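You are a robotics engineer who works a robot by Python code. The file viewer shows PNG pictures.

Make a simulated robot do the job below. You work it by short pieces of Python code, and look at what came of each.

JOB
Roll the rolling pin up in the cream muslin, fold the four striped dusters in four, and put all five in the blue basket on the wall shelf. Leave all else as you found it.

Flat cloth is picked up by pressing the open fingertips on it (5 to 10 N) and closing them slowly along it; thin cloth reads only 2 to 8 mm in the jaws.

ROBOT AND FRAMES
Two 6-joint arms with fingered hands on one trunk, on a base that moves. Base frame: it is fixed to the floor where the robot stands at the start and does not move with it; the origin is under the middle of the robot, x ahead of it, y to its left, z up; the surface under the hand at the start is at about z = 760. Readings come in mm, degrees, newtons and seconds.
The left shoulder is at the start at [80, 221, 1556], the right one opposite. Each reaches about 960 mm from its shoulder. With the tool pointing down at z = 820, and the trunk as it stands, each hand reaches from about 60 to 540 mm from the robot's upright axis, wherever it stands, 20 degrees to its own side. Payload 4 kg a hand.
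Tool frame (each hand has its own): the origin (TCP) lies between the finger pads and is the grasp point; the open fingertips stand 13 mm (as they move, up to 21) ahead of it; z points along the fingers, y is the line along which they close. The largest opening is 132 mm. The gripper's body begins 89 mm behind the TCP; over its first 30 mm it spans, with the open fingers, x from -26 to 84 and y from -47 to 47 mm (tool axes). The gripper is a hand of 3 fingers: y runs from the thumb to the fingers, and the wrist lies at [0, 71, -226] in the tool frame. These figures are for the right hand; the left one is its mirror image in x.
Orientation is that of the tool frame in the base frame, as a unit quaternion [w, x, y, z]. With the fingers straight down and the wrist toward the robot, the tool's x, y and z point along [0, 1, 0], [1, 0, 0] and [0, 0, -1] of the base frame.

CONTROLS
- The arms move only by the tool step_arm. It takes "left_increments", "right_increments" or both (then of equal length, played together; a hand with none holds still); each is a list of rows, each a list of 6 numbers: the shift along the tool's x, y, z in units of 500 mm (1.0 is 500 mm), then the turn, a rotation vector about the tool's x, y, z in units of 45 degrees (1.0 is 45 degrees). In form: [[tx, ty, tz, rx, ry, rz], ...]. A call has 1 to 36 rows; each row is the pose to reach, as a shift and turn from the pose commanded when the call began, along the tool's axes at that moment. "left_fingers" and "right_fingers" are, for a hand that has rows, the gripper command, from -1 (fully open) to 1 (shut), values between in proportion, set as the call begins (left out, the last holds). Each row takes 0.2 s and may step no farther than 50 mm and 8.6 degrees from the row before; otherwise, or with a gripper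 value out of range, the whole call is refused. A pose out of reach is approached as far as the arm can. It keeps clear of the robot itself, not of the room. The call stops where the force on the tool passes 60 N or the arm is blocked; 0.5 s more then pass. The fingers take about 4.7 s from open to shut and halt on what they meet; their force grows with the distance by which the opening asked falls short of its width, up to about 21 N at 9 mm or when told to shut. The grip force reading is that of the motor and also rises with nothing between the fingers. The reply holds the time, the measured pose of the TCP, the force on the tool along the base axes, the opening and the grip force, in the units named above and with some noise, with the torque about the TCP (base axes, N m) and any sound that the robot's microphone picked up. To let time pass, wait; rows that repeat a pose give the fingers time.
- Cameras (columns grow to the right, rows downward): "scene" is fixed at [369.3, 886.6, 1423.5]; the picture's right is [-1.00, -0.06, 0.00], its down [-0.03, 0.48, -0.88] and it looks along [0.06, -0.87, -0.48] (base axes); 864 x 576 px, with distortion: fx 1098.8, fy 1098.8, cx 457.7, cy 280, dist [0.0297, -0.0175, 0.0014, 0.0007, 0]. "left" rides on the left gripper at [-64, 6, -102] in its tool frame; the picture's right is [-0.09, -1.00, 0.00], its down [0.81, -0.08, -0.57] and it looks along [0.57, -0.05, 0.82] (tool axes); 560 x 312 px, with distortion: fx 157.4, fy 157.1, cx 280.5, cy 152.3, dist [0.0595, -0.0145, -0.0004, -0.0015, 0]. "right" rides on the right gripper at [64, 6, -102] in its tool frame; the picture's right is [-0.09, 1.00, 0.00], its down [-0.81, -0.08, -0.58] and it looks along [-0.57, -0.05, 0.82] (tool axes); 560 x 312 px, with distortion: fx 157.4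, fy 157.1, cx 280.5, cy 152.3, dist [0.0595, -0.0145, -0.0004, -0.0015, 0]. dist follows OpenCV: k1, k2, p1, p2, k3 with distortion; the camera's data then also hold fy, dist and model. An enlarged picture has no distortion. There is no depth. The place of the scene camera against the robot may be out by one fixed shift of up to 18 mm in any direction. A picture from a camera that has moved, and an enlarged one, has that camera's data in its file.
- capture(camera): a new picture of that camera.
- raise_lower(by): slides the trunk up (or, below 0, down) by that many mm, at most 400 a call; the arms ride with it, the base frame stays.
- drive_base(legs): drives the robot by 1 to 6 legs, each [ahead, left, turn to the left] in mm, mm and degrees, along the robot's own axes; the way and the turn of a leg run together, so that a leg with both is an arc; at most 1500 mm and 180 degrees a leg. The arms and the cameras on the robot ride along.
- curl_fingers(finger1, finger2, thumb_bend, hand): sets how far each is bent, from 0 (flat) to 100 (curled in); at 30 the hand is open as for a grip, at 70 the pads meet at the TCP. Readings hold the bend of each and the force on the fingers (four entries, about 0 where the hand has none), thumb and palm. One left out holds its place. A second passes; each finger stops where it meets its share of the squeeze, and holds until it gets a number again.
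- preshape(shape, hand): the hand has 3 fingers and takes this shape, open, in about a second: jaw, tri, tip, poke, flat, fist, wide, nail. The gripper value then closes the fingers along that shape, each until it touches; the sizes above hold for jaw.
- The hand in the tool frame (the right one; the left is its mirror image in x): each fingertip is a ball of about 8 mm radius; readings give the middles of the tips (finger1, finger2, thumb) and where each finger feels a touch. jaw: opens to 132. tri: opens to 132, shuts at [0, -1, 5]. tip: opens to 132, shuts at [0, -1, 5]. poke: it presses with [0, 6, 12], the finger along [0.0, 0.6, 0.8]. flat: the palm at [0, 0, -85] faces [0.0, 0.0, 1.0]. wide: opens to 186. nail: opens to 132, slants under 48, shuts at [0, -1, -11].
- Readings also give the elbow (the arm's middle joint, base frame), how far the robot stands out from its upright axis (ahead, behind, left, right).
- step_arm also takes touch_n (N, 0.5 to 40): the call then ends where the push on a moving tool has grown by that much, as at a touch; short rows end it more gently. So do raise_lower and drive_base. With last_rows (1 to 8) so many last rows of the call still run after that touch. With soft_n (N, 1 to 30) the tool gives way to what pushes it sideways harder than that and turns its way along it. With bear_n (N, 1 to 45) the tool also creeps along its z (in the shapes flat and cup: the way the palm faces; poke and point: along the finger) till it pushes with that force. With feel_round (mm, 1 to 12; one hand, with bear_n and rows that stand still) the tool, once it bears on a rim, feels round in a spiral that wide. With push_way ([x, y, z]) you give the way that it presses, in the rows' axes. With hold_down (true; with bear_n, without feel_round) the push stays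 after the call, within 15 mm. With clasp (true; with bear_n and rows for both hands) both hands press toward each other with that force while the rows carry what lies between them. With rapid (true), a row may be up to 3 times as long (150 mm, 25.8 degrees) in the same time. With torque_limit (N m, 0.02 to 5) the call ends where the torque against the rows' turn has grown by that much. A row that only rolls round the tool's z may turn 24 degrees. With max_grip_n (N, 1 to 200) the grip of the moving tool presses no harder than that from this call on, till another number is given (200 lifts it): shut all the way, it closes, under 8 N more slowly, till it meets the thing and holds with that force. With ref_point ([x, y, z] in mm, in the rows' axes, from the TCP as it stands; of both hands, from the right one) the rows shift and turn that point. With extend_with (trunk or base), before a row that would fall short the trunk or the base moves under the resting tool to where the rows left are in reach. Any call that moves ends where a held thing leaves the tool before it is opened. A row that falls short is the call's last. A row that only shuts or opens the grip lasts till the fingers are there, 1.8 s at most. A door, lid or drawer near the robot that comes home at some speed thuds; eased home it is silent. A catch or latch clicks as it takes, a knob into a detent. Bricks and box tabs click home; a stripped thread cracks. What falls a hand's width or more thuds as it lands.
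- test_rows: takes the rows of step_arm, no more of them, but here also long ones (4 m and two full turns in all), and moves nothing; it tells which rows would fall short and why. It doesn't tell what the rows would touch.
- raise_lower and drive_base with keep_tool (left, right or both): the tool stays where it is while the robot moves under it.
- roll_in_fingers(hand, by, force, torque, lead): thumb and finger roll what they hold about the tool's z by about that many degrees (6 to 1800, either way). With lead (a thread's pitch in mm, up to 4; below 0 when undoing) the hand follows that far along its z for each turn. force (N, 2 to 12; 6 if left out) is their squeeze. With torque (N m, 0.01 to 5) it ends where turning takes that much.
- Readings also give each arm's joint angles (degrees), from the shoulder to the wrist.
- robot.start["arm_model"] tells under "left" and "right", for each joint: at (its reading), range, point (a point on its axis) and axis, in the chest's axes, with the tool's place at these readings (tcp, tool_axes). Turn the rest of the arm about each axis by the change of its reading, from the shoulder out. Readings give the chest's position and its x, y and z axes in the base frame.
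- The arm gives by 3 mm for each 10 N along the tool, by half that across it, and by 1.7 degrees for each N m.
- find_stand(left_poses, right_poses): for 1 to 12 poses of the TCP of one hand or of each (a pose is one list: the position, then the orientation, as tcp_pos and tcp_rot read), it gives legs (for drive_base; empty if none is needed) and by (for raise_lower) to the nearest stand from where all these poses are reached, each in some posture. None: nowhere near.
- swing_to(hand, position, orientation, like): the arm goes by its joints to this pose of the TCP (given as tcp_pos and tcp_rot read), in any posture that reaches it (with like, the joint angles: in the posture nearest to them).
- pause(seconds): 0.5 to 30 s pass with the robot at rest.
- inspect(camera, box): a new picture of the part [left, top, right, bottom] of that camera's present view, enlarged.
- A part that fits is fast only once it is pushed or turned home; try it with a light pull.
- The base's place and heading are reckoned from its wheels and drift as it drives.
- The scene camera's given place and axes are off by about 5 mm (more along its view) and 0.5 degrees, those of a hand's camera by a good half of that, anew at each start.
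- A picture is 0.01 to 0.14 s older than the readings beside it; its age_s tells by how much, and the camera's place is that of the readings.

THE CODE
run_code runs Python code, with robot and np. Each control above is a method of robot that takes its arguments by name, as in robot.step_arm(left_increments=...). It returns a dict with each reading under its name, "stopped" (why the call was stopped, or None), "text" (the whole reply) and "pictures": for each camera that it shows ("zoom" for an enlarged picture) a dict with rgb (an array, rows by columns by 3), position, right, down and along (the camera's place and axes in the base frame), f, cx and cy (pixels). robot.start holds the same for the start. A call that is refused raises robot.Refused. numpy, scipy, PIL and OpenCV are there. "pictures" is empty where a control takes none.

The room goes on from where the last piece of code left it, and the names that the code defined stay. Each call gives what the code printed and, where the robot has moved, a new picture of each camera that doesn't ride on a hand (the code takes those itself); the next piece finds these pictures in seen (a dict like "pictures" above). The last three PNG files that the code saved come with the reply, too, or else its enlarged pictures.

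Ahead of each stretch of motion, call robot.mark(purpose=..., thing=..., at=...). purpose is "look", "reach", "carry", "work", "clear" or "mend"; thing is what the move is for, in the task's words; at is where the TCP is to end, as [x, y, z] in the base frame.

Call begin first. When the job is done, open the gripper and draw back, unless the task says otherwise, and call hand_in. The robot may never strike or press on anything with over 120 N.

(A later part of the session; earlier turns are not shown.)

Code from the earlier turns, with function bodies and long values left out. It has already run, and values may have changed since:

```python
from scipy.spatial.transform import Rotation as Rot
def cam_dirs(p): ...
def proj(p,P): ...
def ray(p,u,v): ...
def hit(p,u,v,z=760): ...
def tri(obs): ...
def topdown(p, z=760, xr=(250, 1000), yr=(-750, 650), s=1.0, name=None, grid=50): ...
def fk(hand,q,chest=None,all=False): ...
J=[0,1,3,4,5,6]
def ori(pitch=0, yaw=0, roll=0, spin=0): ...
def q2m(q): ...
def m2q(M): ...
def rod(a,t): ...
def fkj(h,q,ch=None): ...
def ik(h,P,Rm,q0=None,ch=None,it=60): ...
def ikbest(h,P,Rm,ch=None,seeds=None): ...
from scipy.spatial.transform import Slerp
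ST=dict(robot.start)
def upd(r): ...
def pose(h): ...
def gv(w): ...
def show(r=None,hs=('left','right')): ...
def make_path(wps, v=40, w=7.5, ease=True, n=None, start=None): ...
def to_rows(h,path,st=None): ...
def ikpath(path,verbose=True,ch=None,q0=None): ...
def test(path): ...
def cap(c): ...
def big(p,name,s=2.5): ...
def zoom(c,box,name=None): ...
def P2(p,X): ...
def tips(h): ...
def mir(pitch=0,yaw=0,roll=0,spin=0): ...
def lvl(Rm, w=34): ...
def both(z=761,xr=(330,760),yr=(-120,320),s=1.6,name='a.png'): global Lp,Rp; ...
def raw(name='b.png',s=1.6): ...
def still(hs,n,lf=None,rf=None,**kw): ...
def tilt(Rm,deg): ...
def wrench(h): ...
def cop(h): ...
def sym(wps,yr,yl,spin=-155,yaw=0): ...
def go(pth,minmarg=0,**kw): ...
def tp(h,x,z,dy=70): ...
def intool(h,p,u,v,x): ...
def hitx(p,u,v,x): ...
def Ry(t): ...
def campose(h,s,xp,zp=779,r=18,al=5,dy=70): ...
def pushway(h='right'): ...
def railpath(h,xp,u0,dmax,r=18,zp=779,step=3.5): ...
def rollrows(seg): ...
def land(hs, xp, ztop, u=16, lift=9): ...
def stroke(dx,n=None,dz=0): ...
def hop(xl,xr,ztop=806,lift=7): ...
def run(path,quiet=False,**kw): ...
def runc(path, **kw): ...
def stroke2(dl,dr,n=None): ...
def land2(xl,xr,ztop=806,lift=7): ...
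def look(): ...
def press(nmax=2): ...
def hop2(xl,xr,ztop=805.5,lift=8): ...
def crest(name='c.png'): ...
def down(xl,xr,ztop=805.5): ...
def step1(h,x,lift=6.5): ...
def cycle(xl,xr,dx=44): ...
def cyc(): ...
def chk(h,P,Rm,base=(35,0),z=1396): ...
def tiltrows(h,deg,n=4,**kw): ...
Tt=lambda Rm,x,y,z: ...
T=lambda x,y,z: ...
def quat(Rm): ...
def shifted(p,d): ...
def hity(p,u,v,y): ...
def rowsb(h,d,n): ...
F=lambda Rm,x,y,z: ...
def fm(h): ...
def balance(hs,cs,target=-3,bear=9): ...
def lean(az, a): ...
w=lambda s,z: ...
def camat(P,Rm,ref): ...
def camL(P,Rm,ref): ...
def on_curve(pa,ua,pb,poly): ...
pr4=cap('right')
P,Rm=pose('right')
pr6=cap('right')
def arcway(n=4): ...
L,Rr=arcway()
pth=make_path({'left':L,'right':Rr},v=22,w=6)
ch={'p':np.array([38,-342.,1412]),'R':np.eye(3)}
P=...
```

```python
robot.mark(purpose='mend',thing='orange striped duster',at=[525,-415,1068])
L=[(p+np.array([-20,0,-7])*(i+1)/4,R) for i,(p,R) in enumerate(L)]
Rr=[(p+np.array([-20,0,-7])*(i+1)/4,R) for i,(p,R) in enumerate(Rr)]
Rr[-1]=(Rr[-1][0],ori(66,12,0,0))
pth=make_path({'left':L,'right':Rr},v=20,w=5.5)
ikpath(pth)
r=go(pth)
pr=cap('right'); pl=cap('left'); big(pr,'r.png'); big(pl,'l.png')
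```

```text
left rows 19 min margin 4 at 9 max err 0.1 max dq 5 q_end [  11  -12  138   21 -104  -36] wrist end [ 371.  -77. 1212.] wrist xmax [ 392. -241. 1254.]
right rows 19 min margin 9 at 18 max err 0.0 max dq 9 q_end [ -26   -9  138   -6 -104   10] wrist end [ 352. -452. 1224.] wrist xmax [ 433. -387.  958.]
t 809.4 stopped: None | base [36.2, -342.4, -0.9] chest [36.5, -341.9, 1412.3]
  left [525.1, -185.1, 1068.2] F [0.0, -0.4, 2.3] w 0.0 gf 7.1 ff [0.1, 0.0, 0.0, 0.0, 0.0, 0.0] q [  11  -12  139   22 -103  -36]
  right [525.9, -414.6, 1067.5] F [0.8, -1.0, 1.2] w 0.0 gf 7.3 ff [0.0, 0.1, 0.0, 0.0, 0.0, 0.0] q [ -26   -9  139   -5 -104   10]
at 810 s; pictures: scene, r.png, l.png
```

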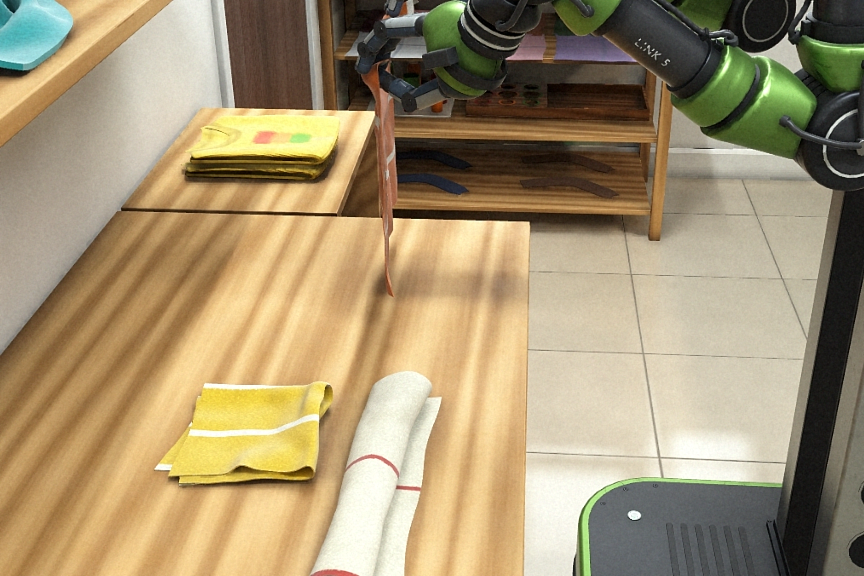

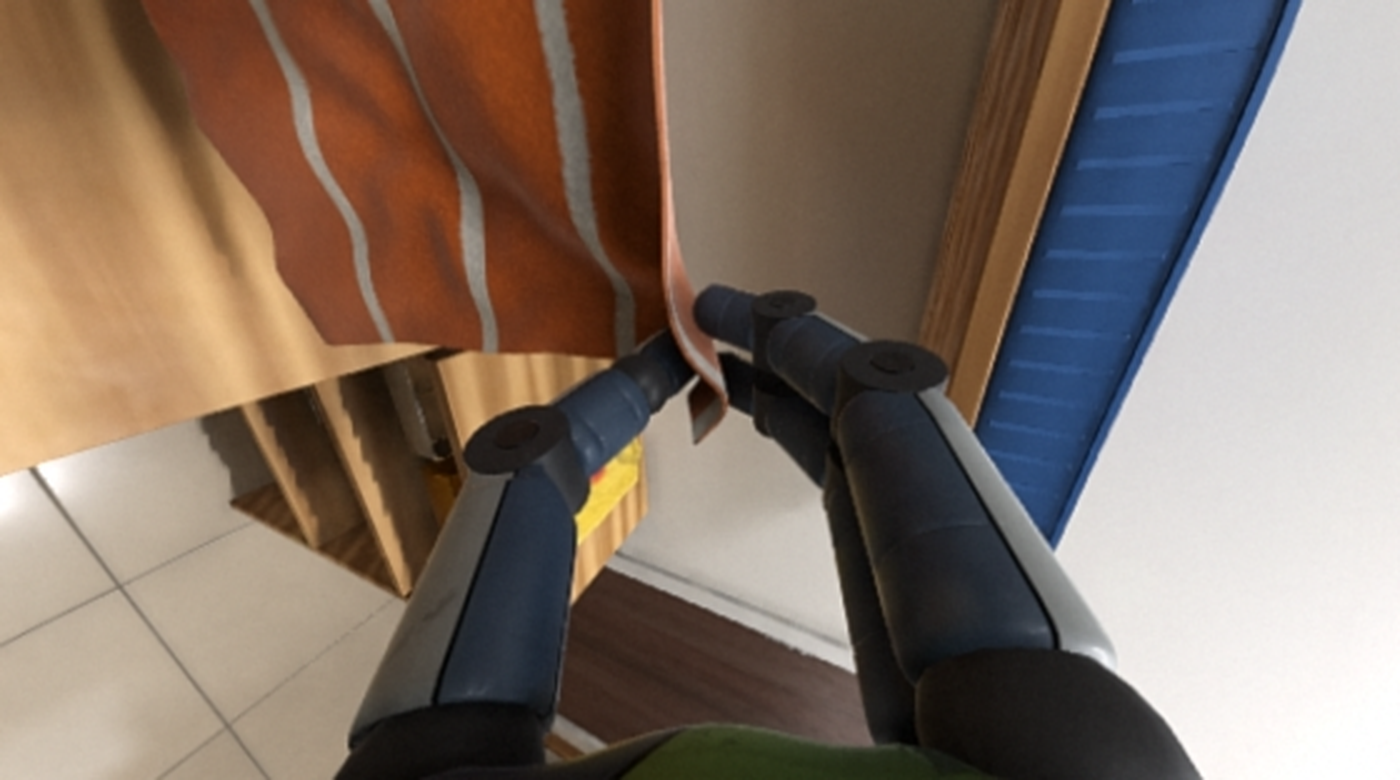

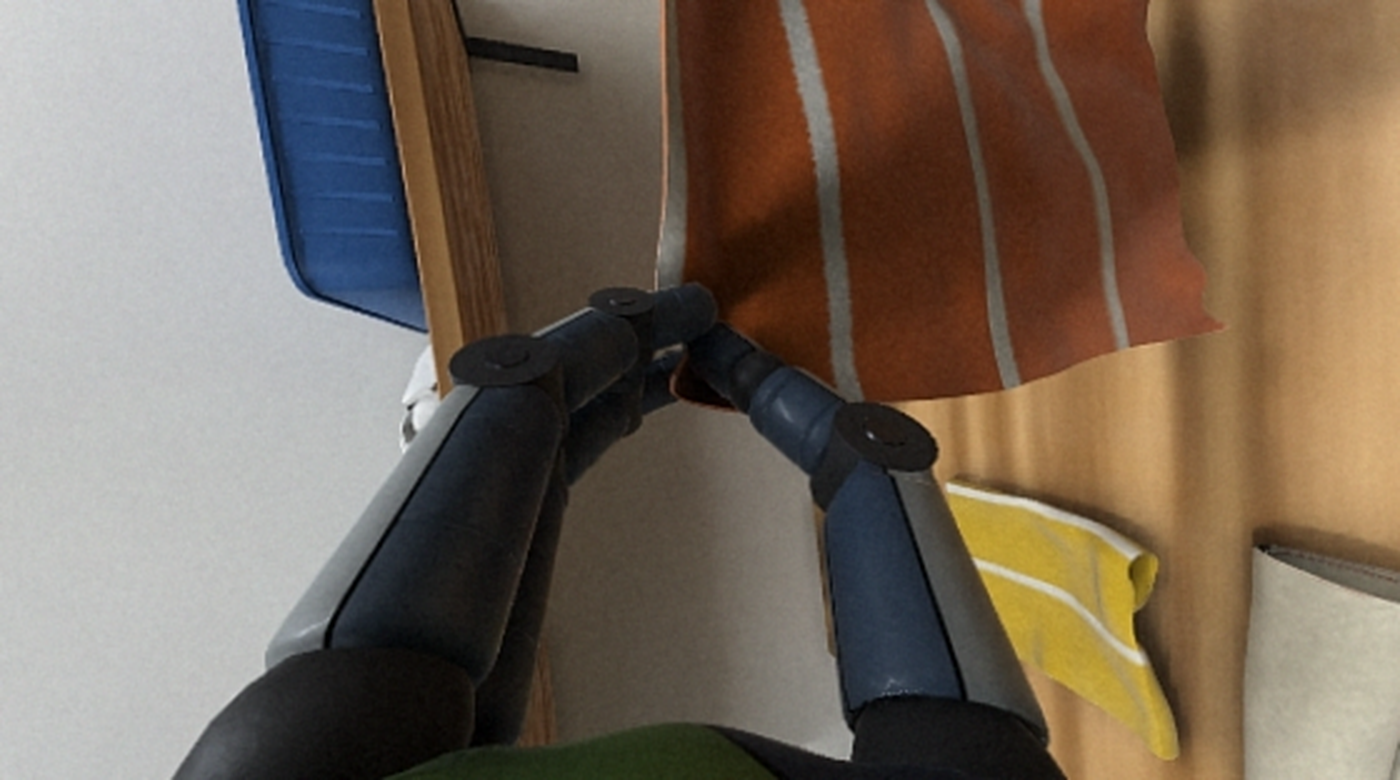

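```python
ps=cap('scene')
print(tri([(ps,393,296),(pl,1225/2.5,326/2.5)]))
def hitx(p,u,v,x):
    o=np.array(p['position'],float); d=ray(p,u,v); return o+d*(x-o[0])/d[0]
for x in (510,520,530):
    print(x,np.round(hitx(pr,330/2.5,343/2.5,x)),np.round(hitx(pl,1225/2.5,326/2.5,x)),np.round(hitx(pr,625/2.5,355/2.5,x)),np.round(hitx(pl,848/2.5,398/2.5,x)))
z2=zoom('scene',(300,30,480,320),'z2.png')
```

```text
(array([ 510.53045582, -173.35532524,  816.38234585]), [1.4963064609143648, 1.4963064609144077])
510 [ 510. -427.  896.] [ 510. -174.  823.] [ 510. -410. 1052.] [ 510. -169. 1028.]
520 [ 520. -434.  870.] [ 520. -173.  793.] [ 520. -414. 1044.] [ 520. -168. 1019.]
530 [ 530. -440.  845.] [ 530. -172.  764.] [ 530. -419. 1037.] [ 530. -166. 1011.]
at 811 s; pictures: z2.png
```

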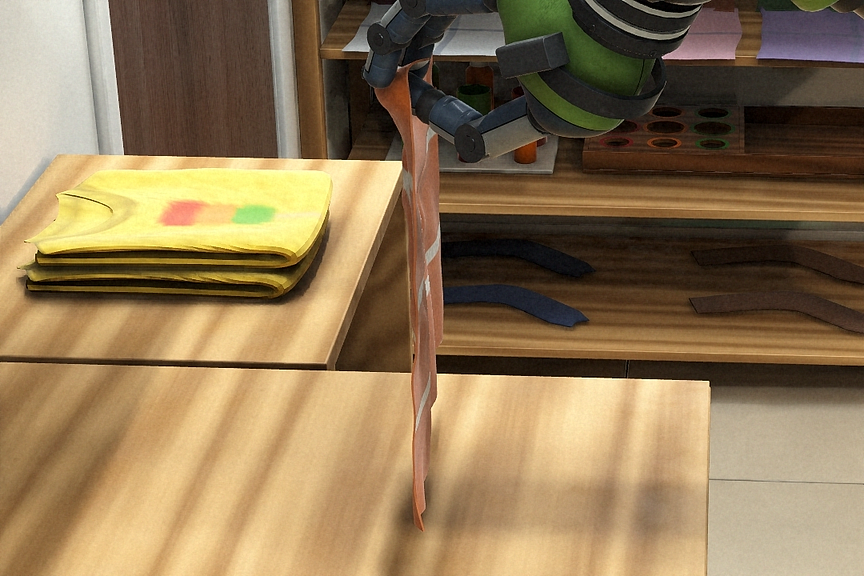

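```python
robot.mark(purpose='work',thing='orange striped duster',at=[690,-416,900])
wp=[(528,1028,66),(552,1000,62),(610,962,56),(690,900,45)]
L=[((x,-184,z),ori(p+2,-35,0,0)) for x,z,p in wp]
Rr=[((x-3,-416,z),ori(p,12,0,0)) for x,z,p in wp]
pth=make_path({'left':L,'right':Rr},v=17,w=5)
ikpath(pth)
r=go(pth)
pr=cap('right'); pl=cap('left'); big(pr,'r.png'); big(pl,'l.png'); z2=zoom('scene',(150,120,480,340),'z2.png')
```

```text
left rows 17 min margin 10 at 0 max err 0.1 max dq 4 q_end [  1  16  88   4 -98 -35] wrist end [ 594. -117. 1106.] wrist xmax [ 594. -117. 1106.]
right rows 17 min margin 9 at 0 max err 0.1 max dq 5 q_end [-16  17  87   0 -99   3] wrist end [ 580. -439. 1110.] wrist xmax [ 580. -439. 1110.]
t 814.7 stopped: None | base [36.2, -342.4, -0.9] chest [38.5, -341.8, 1412.3]
  left [689.2, -184.1, 899.3] F [-0.6, -1.4, 2.6] w 0.0 gf 6.9 ff [0.0, 0.0, 0.0, 0.1, 0.0, 0.1] q [  2  15  90   4 -98 -35]
  right [687.2, -417.6, 901.2] F [1.0, 0.5, 1.4] w 0.0 gf 7.6 ff [0.0, 0.0, 0.0, 0.0, 0.0, 0.1] q [-16  16  88   0 -99   3]
at 815 s; pictures: scene, r.png, l.png, z2.png
```

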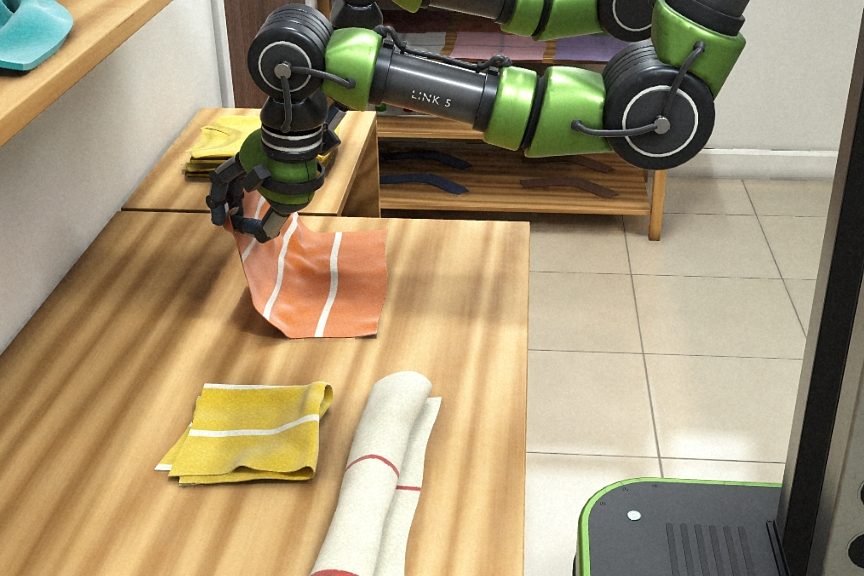

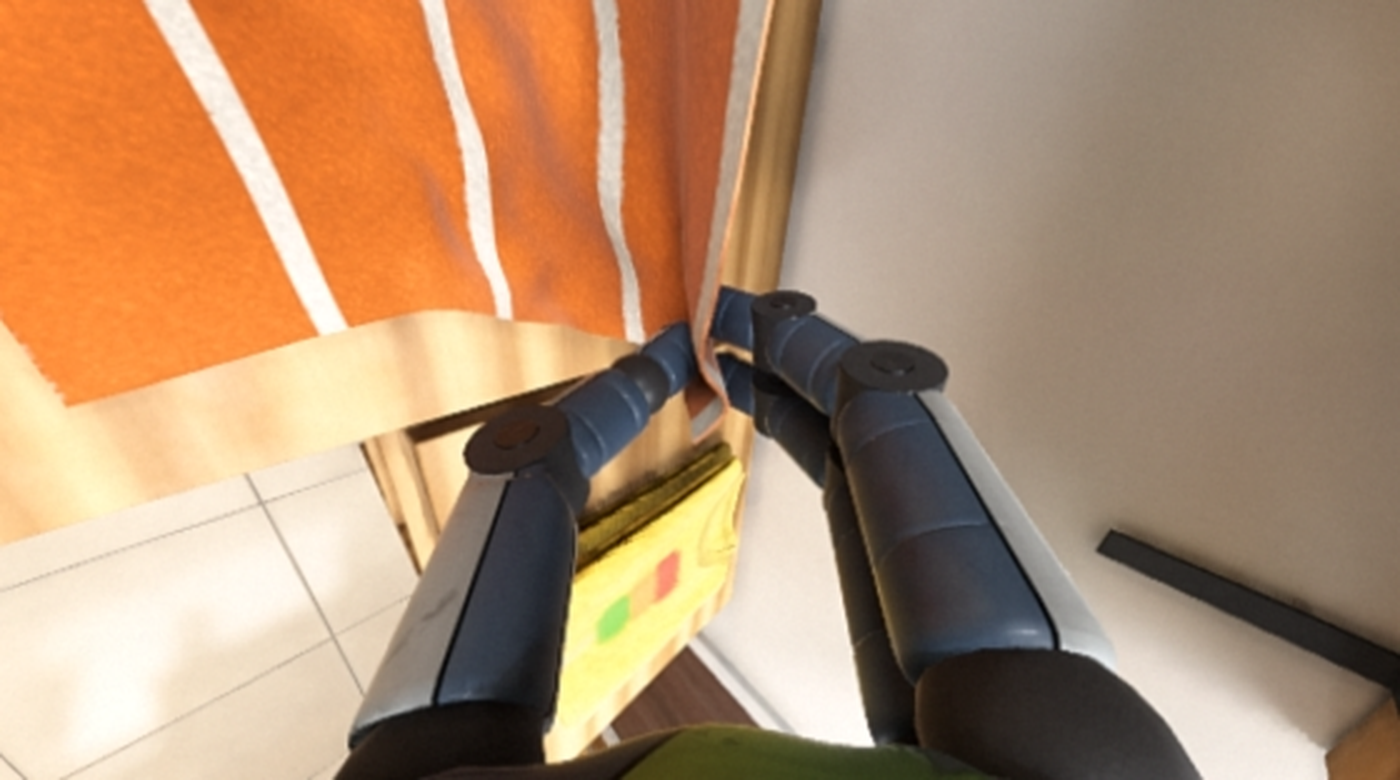

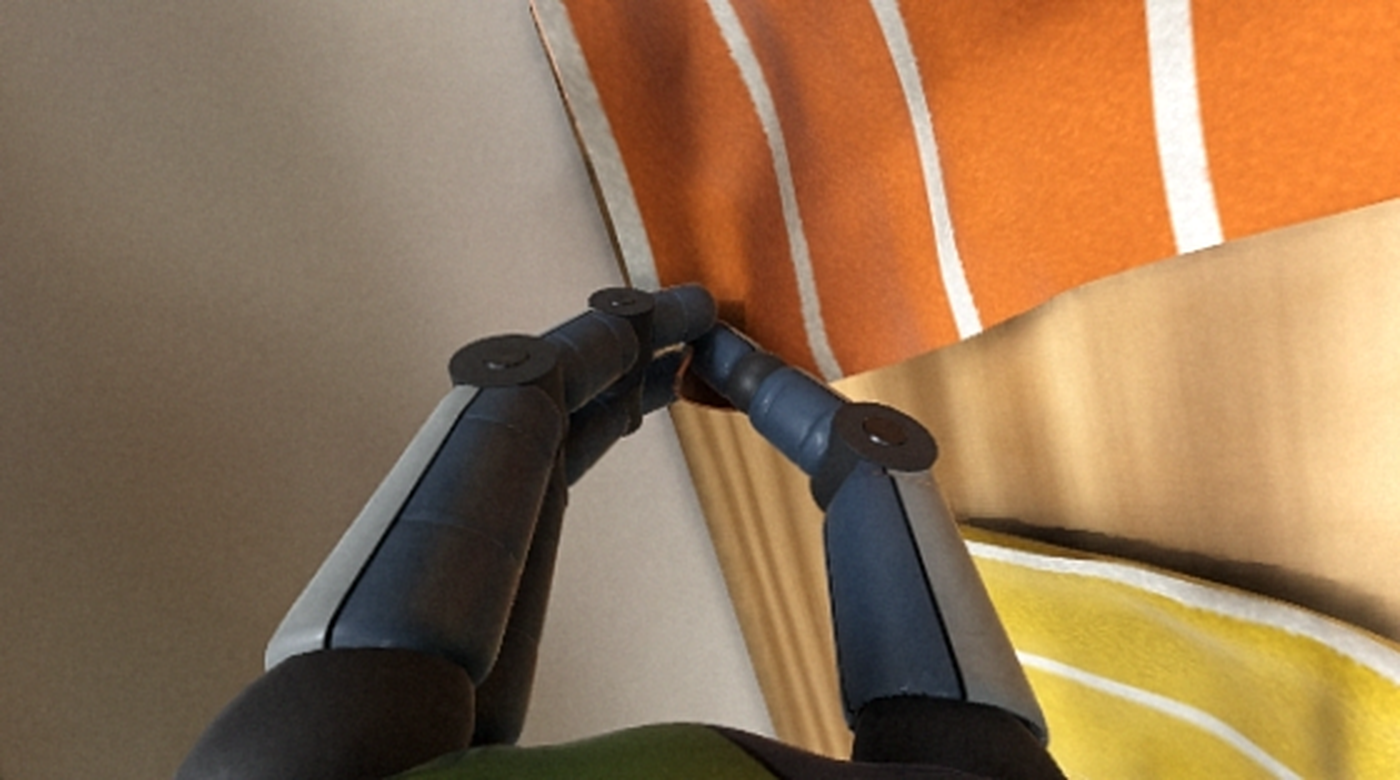

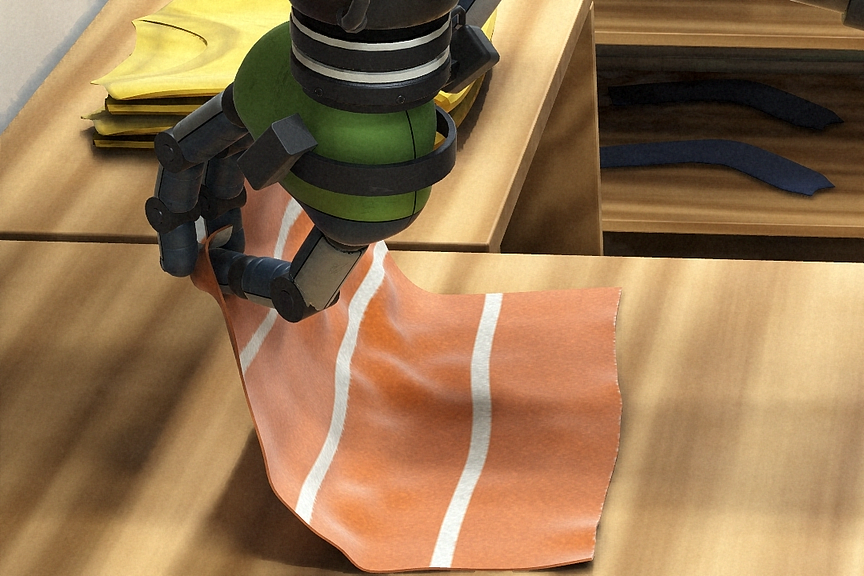

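```python
print('R',hit(pr,66/2.5,406/2.5,763),hit(z2,621,289,771),hit(z2,621,289,763))
print('L',hit(z2,594,562,771),hit(z2,594,562,763))
print('stripe R',hit(pr,333/2.5,331/2.5,763),hit(z2,494,294,771),'stripe L',hit(pl,1200/2.5,249/2.5,763),hit(z2,441,567,771))
print(hit(pl,1399/2.5,201/2.5,763))
```

```text
R [ 550.70948221 -444.67964824  763.        ] [ 547.3272427  -427.87522221  771.        ] [ 549.50995219 -443.99016746  763.        ]
L [ 527.20766496 -162.73921246  771.        ] [ 529.14369764 -175.60344801  763.        ]
stripe R [ 615.47698693 -433.79582016  763.        ] [ 611.33294181 -418.02720255  771.        ] stripe L [ 598.50610889 -166.77869467  763.        ] [ 592.34176768 -154.49853605  771.        ]
[ 564.27840781 -168.15775361  763.        ]
at 815 s; pictures: none, as the robot has not moved
```

```python
robot.mark(purpose='work',thing='orange striped duster',at=[571,-423,785])
L=[((650,-184,888),ori(42,-33,0,0)),((600,-185,860),ori(38,-31,0,0)),((562,-186,818),ori(35,-30,0,0)),((548,-186,788),ori(33,-30,0,0))]
Rr=[((658,-417,888),ori(42,12,0,0)),((618,-420,860),ori(38,11,0,0)),((585,-422,818),ori(35,10,0,0)),((572,-423,788),ori(33,10,0,0))]
pth=make_path({'left':L,'right':Rr},v=15,w=5)
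ikpath(pth)
r=go(pth)
pr=cap('right'); pl=cap('left'); big(pr,'r.png'); big(pl,'l.png'); z2=zoom('scene',(190,180,430,360),'z2.png')
```

```text
left rows 15 min margin 10 at 6 max err 0.0 max dq 2 q_end [ -4  -1  93  -3 -99 -25] wrist end [ 493. -154. 1016.] wrist xmax [ 590. -118. 1105.]
right rows 15 min margin 11 at 7 max err 0.1 max dq 2 q_end [-19   6  86   1 -99   8] wrist end [ 509. -434. 1016.] wrist xmax [ 577. -440. 1110.]
t 818.2 stopped: None | base [36.2, -342.5, -0.9] chest [37.5, -342.0, 1412.2]
  left [547.1, -186.7, 787.8] F [0.2, -3.7, 2.0] w 0.0 gf 6.9 ff [0.1, 0.0, 0.1, 0.0, 0.0, 0.0] q [  -4   -1   94   -3 -100  -26]
  right [571.6, -422.1, 787.9] F [0.6, 3.0, 1.4] w 0.0 gf 6.7 ff [0.0, 0.0, 0.0, 0.0, 0.1, 0.0] q [-19   6  86   1 -99   8]
at 818 s; pictures: scene, r.png, l.png, z2.png
```

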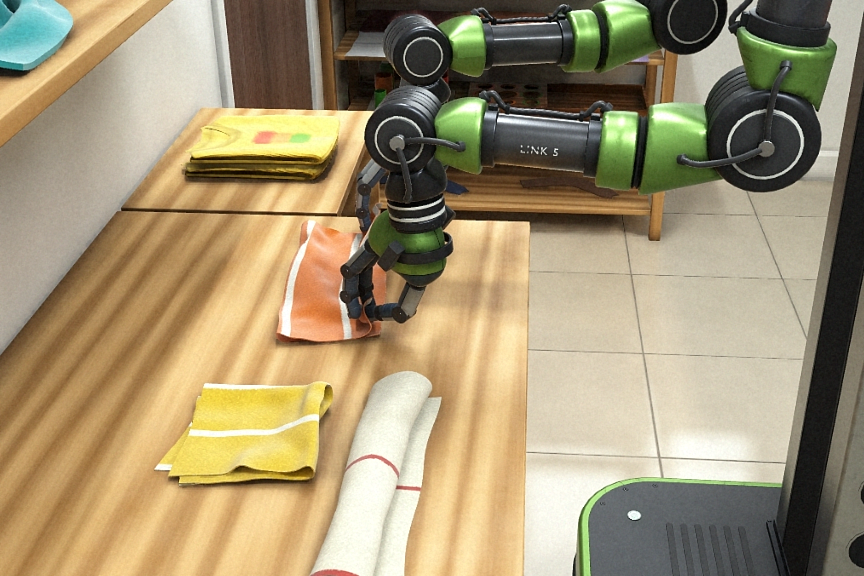

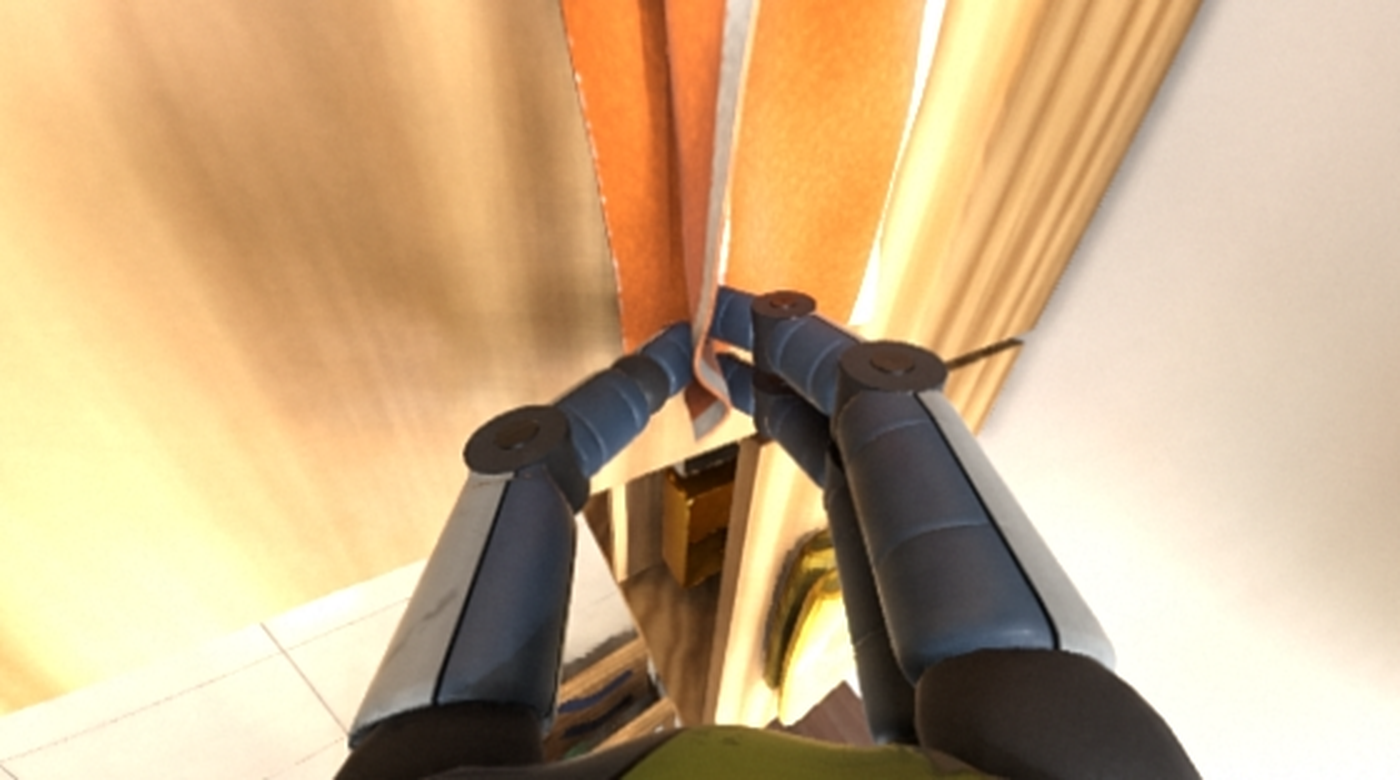

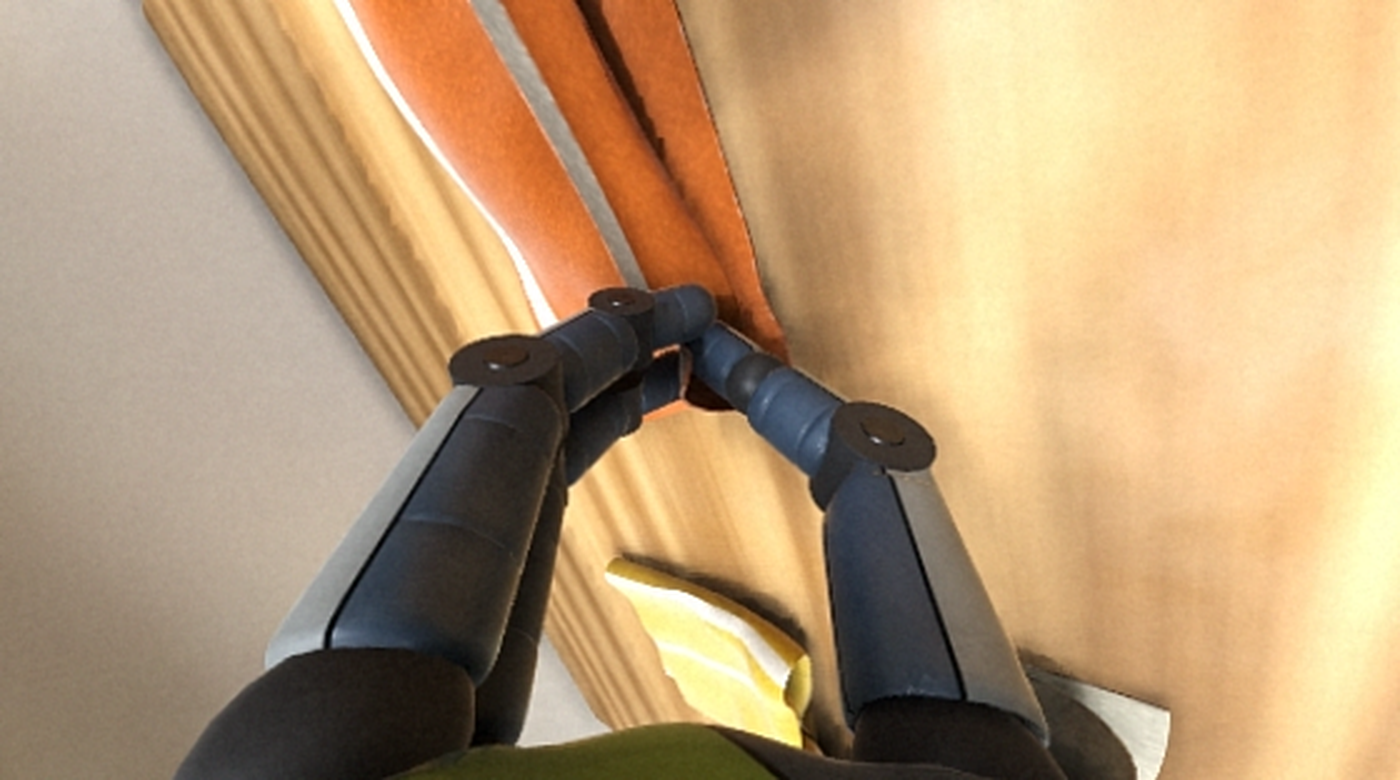

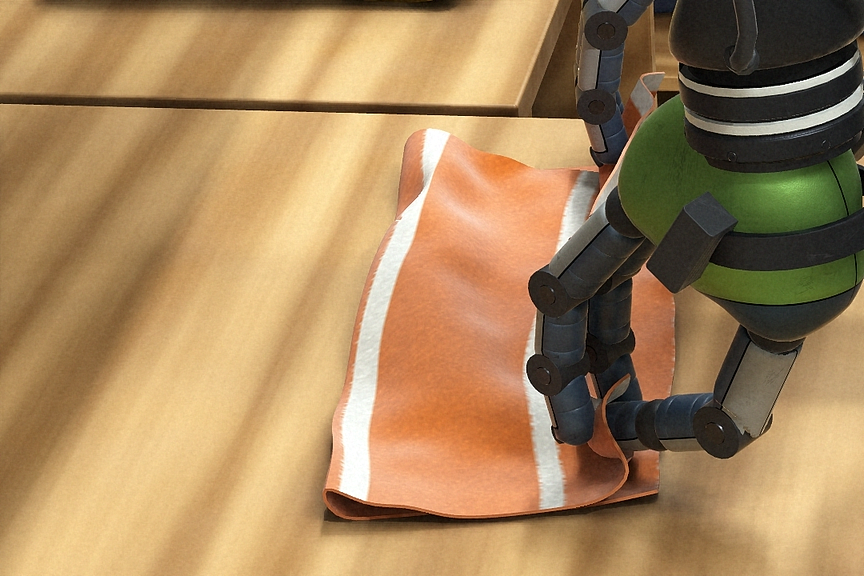

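```python
for n,uv,z in [('creaseL',(323,500),778),('mid stripe L',(352,496),782),('2nd stripe L',(552,508),774),('lower corner L',(658,493),771),('creaseR',(403,160),780),('midR',(437,130),792),('2nd stripe R',(586,172),774)]:
    print(n,np.round(hit(z2,*uv,z)))
print('lower edge',np.round(hit(pr,625/2.5,350/2.5,763)),np.round(hit(pr,590/2.5,130/2.5,763)),np.round(hit(pr,560/2.5,2,763)),np.round(hit(pl,787/2.5,355/2.5,763)),np.round(hit(pl,720/2.5,140/2.5,763)))
print('2nd stripe',np.round(hit(pr,725/2.5,260/2.5,766)))
```

```text
creaseL [ 637. -141.  778.]
mid stripe L [ 626. -138.  782.]
2nd stripe L [ 558. -147.  774.]
lower corner L [ 523. -164.  771.]
creaseR [ 659. -404.  780.]
midR [ 645. -408.  792.]
2nd stripe R [ 584. -409.  774.]
lower edge [ 557. -426.  763.] [ 551. -364.  763.] [ 547. -343.  763.] [ 532. -176.  763.] [ 533. -242.  763.]
2nd stripe [ 594. -398.  766.]
at 818 s; pictures: none, as the robot has not moved
```

```python
robot.mark(purpose='mend',thing='orange striped duster',at=[582,-422,789])
wp=[(35,65,38),(80,112,42),(112,116,45),(100,92,45),(68,60,45),(42,36,45),(27,28,45)]
L=[((532+u,-185+0.02*(u-27),761+h),ori(p,-30,0,0)) for u,h,p in wp]
Rr=[((555+u,-419+0.03*(u-27),761+h),ori(p,10,0,0)) for u,h,p in wp]
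pth=make_path({'left':L,'right':Rr},v=[20,20,14,14,15,15,10],w=5)
ikpath(pth)
r=go(pth)
pr=cap('right'); pl=cap('left'); big(pr,'r.png'); big(pl,'l.png'); z2=zoom('scene',(190,180,430,360),'z2.png')
```

```text
left rows 19 min margin 12 at 5 max err 0.1 max dq 2 q_end [  0  -5  95   2 -86 -29] wrist end [ 464. -130.  998.] wrist xmax [ 549. -129. 1086.]
right rows 19 min margin 14 at 5 max err 0.1 max dq 3 q_end [-20   1  89  -1 -85   9] wrist end [ 474. -438.  999.] wrist xmax [ 559. -436. 1086.]
t 822.7 stopped: None | base [36.2, -342.4, -0.9] chest [37.2, -342.0, 1412.2]
  left [559.4, -184.9, 789.0] F [0.3, -1.9, 1.8] w 0.0 gf 6.5 ff [0.0, 0.0, 0.0, 0.0, 0.1, 0.0] q [  0  -6  96   2 -86 -29]
  right [582.5, -420.1, 788.6] F [0.7, 1.4, 0.7] w 0.0 gf 7.3 ff [0.1, 0.1, 0.0, 0.0, 0.0, 0.0] q [-20   1  89  -1 -86   9]
at 823 s; pictures: scene, r.png, l.png, z2.png
```

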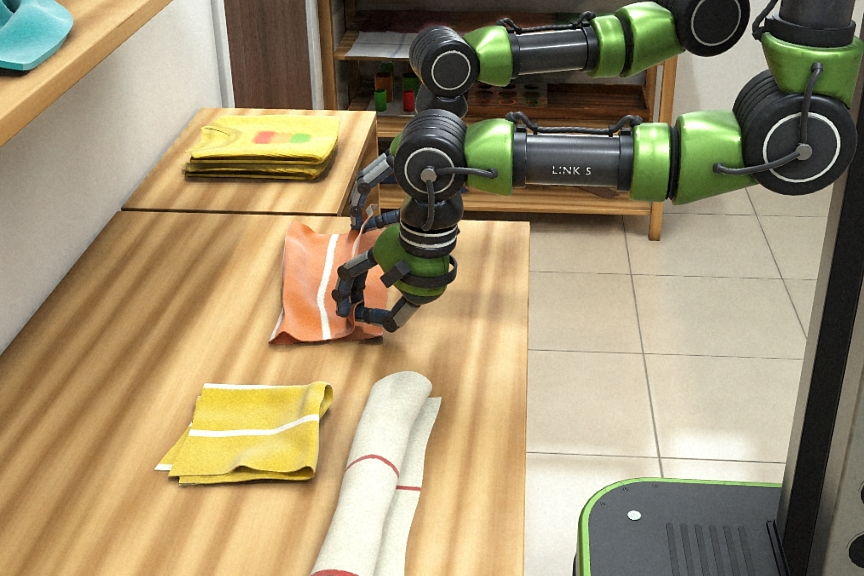

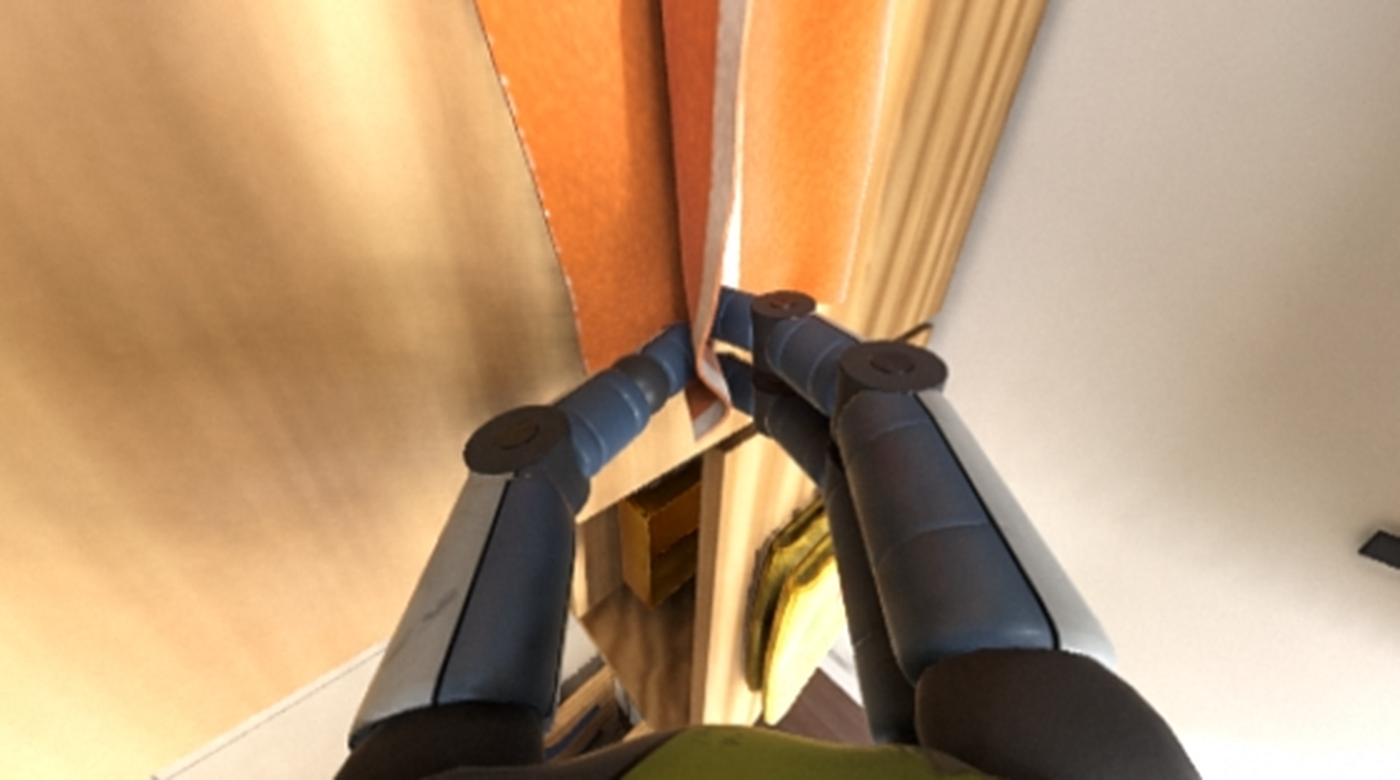

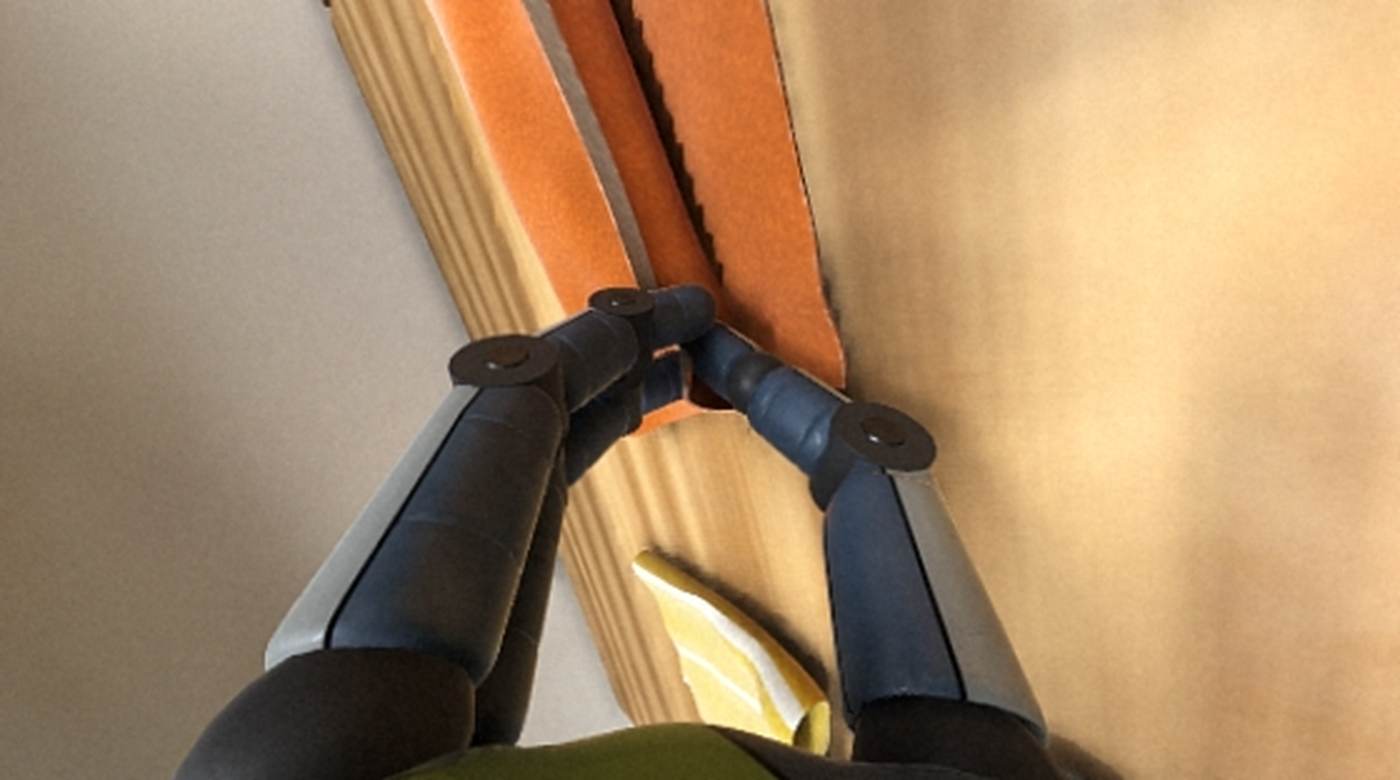

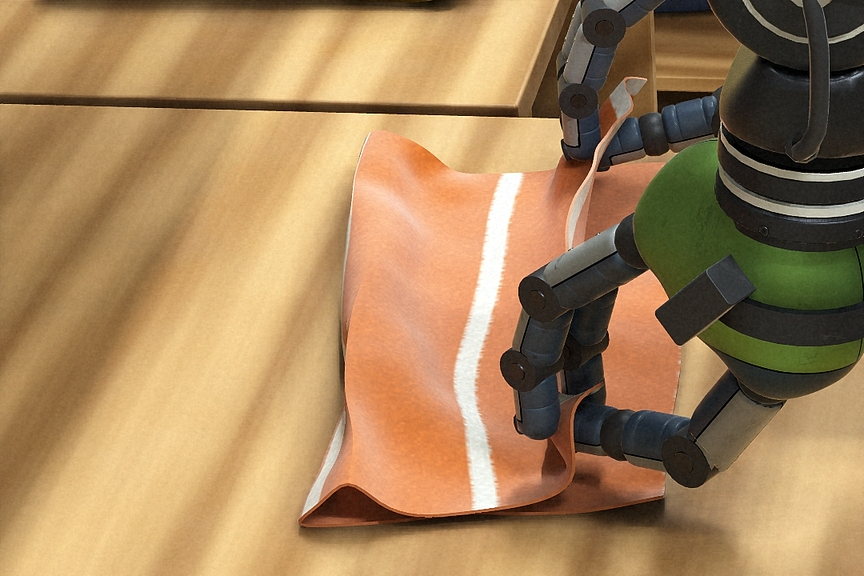

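```python
for n,uv,z in [('creaseL',(300,522),773),('2nd stripe L',(486,508),774),('lower corner L',(664,497),771),('creaseR',(368,135),790),('2nd stripe R',(512,174),774),('2nd mid',(466,380),774)]:
    print(n,np.round(hit(z2,*uv,z)))
print('lower edge',np.round(hit(pr,585/2.5,368/2.5,763)),np.round(hit(pr,530/2.5,160/2.5,763)),np.round(hit(pr,477/2.5,2,763)),np.round(hit(pl,845/2.5,385/2.5,763)),np.round(hit(pl,800/2.5,160/2.5,763)))
```

```text
creaseL [ 644. -134.  773.]
2nd stripe L [ 581. -146.  774.]
lower corner L [ 521. -162.  771.]
creaseR [ 673. -406.  790.]
2nd stripe R [ 614. -406.  774.]
2nd mid [ 604. -234.  774.]
lower edge [ 557. -424.  763.] [ 551. -368.  763.] [ 545. -344.  763.] [ 529. -167.  763.] [ 529. -229.  763.]
at 823 s; pictures: none, as the robot has not moved
```

```python
robot.mark(purpose='clear',thing='orange striped duster',at=[520,-410,850])
pth=make_path({'left':[((553,-185,790),ori(41,-30,0,0))],'right':[((575,-419,790),ori(41,10,0,0))]},v=6,w=3,ease=False)
r=go(pth,quiet=True)
r=still(['left','right'],3,lf=17,rf=17)
pth=make_path({'left':[((510,-183,791),ori(35,-28,0,0)),((500,-170,850),ori(35,-28,0,0))],'right':[((532,-420,791),ori(35,10,0,0)),((522,-412,850),ori(33,5,0,-10))]},v=[14,28],w=5)
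r=go(pth)
pr=cap('right'); pl=cap('left'); big(pr,'r.png'); big(pl,'l.png'); z2=zoom('scene',(190,180,430,360),'z2.png')
```

```text
t 825.0 stopped: None | base [36.2, -342.4, -0.9] chest [37.3, -342.0, 1412.2]
  left [552.6, -184.6, 790.5] F [-0.2, -0.4, 2.1] w 18.1 gf 0.2 ff [0.0, 0.0, 0.0, 0.0, 0.0, 0.0] q [ -2  -5  96   0 -91 -27]
  right [574.8, -418.8, 790.2] F [0.6, -0.4, 0.8] w 17.7 gf 0.1 ff [0.1, 0.1, 0.0, 0.0, 0.0, 0.1] q [-20   1  90   0 -90  10]
t 827.2 stopped: None | base [36.2, -342.4, -0.9] chest [36.9, -341.9, 1412.3]
  left [499.9, -169.4, 849.6] F [-0.2, -0.2, 1.5] w 18.1 gf 0.0 ff [0.0, 0.1, 0.0, 0.0, 0.1, 0.0] q [  -1  -10  112   -2 -107  -26]
  right [521.4, -412.0, 850.1] F [0.7, -0.5, 0.4] w 17.7 gf 0.1 ff [0.1, 0.1, 0.1, 0.0, 0.0, 0.0] q [ -22   -2  105    8 -107   26]
at 827 s; pictures: scene, r.png, l.png, z2.png
```

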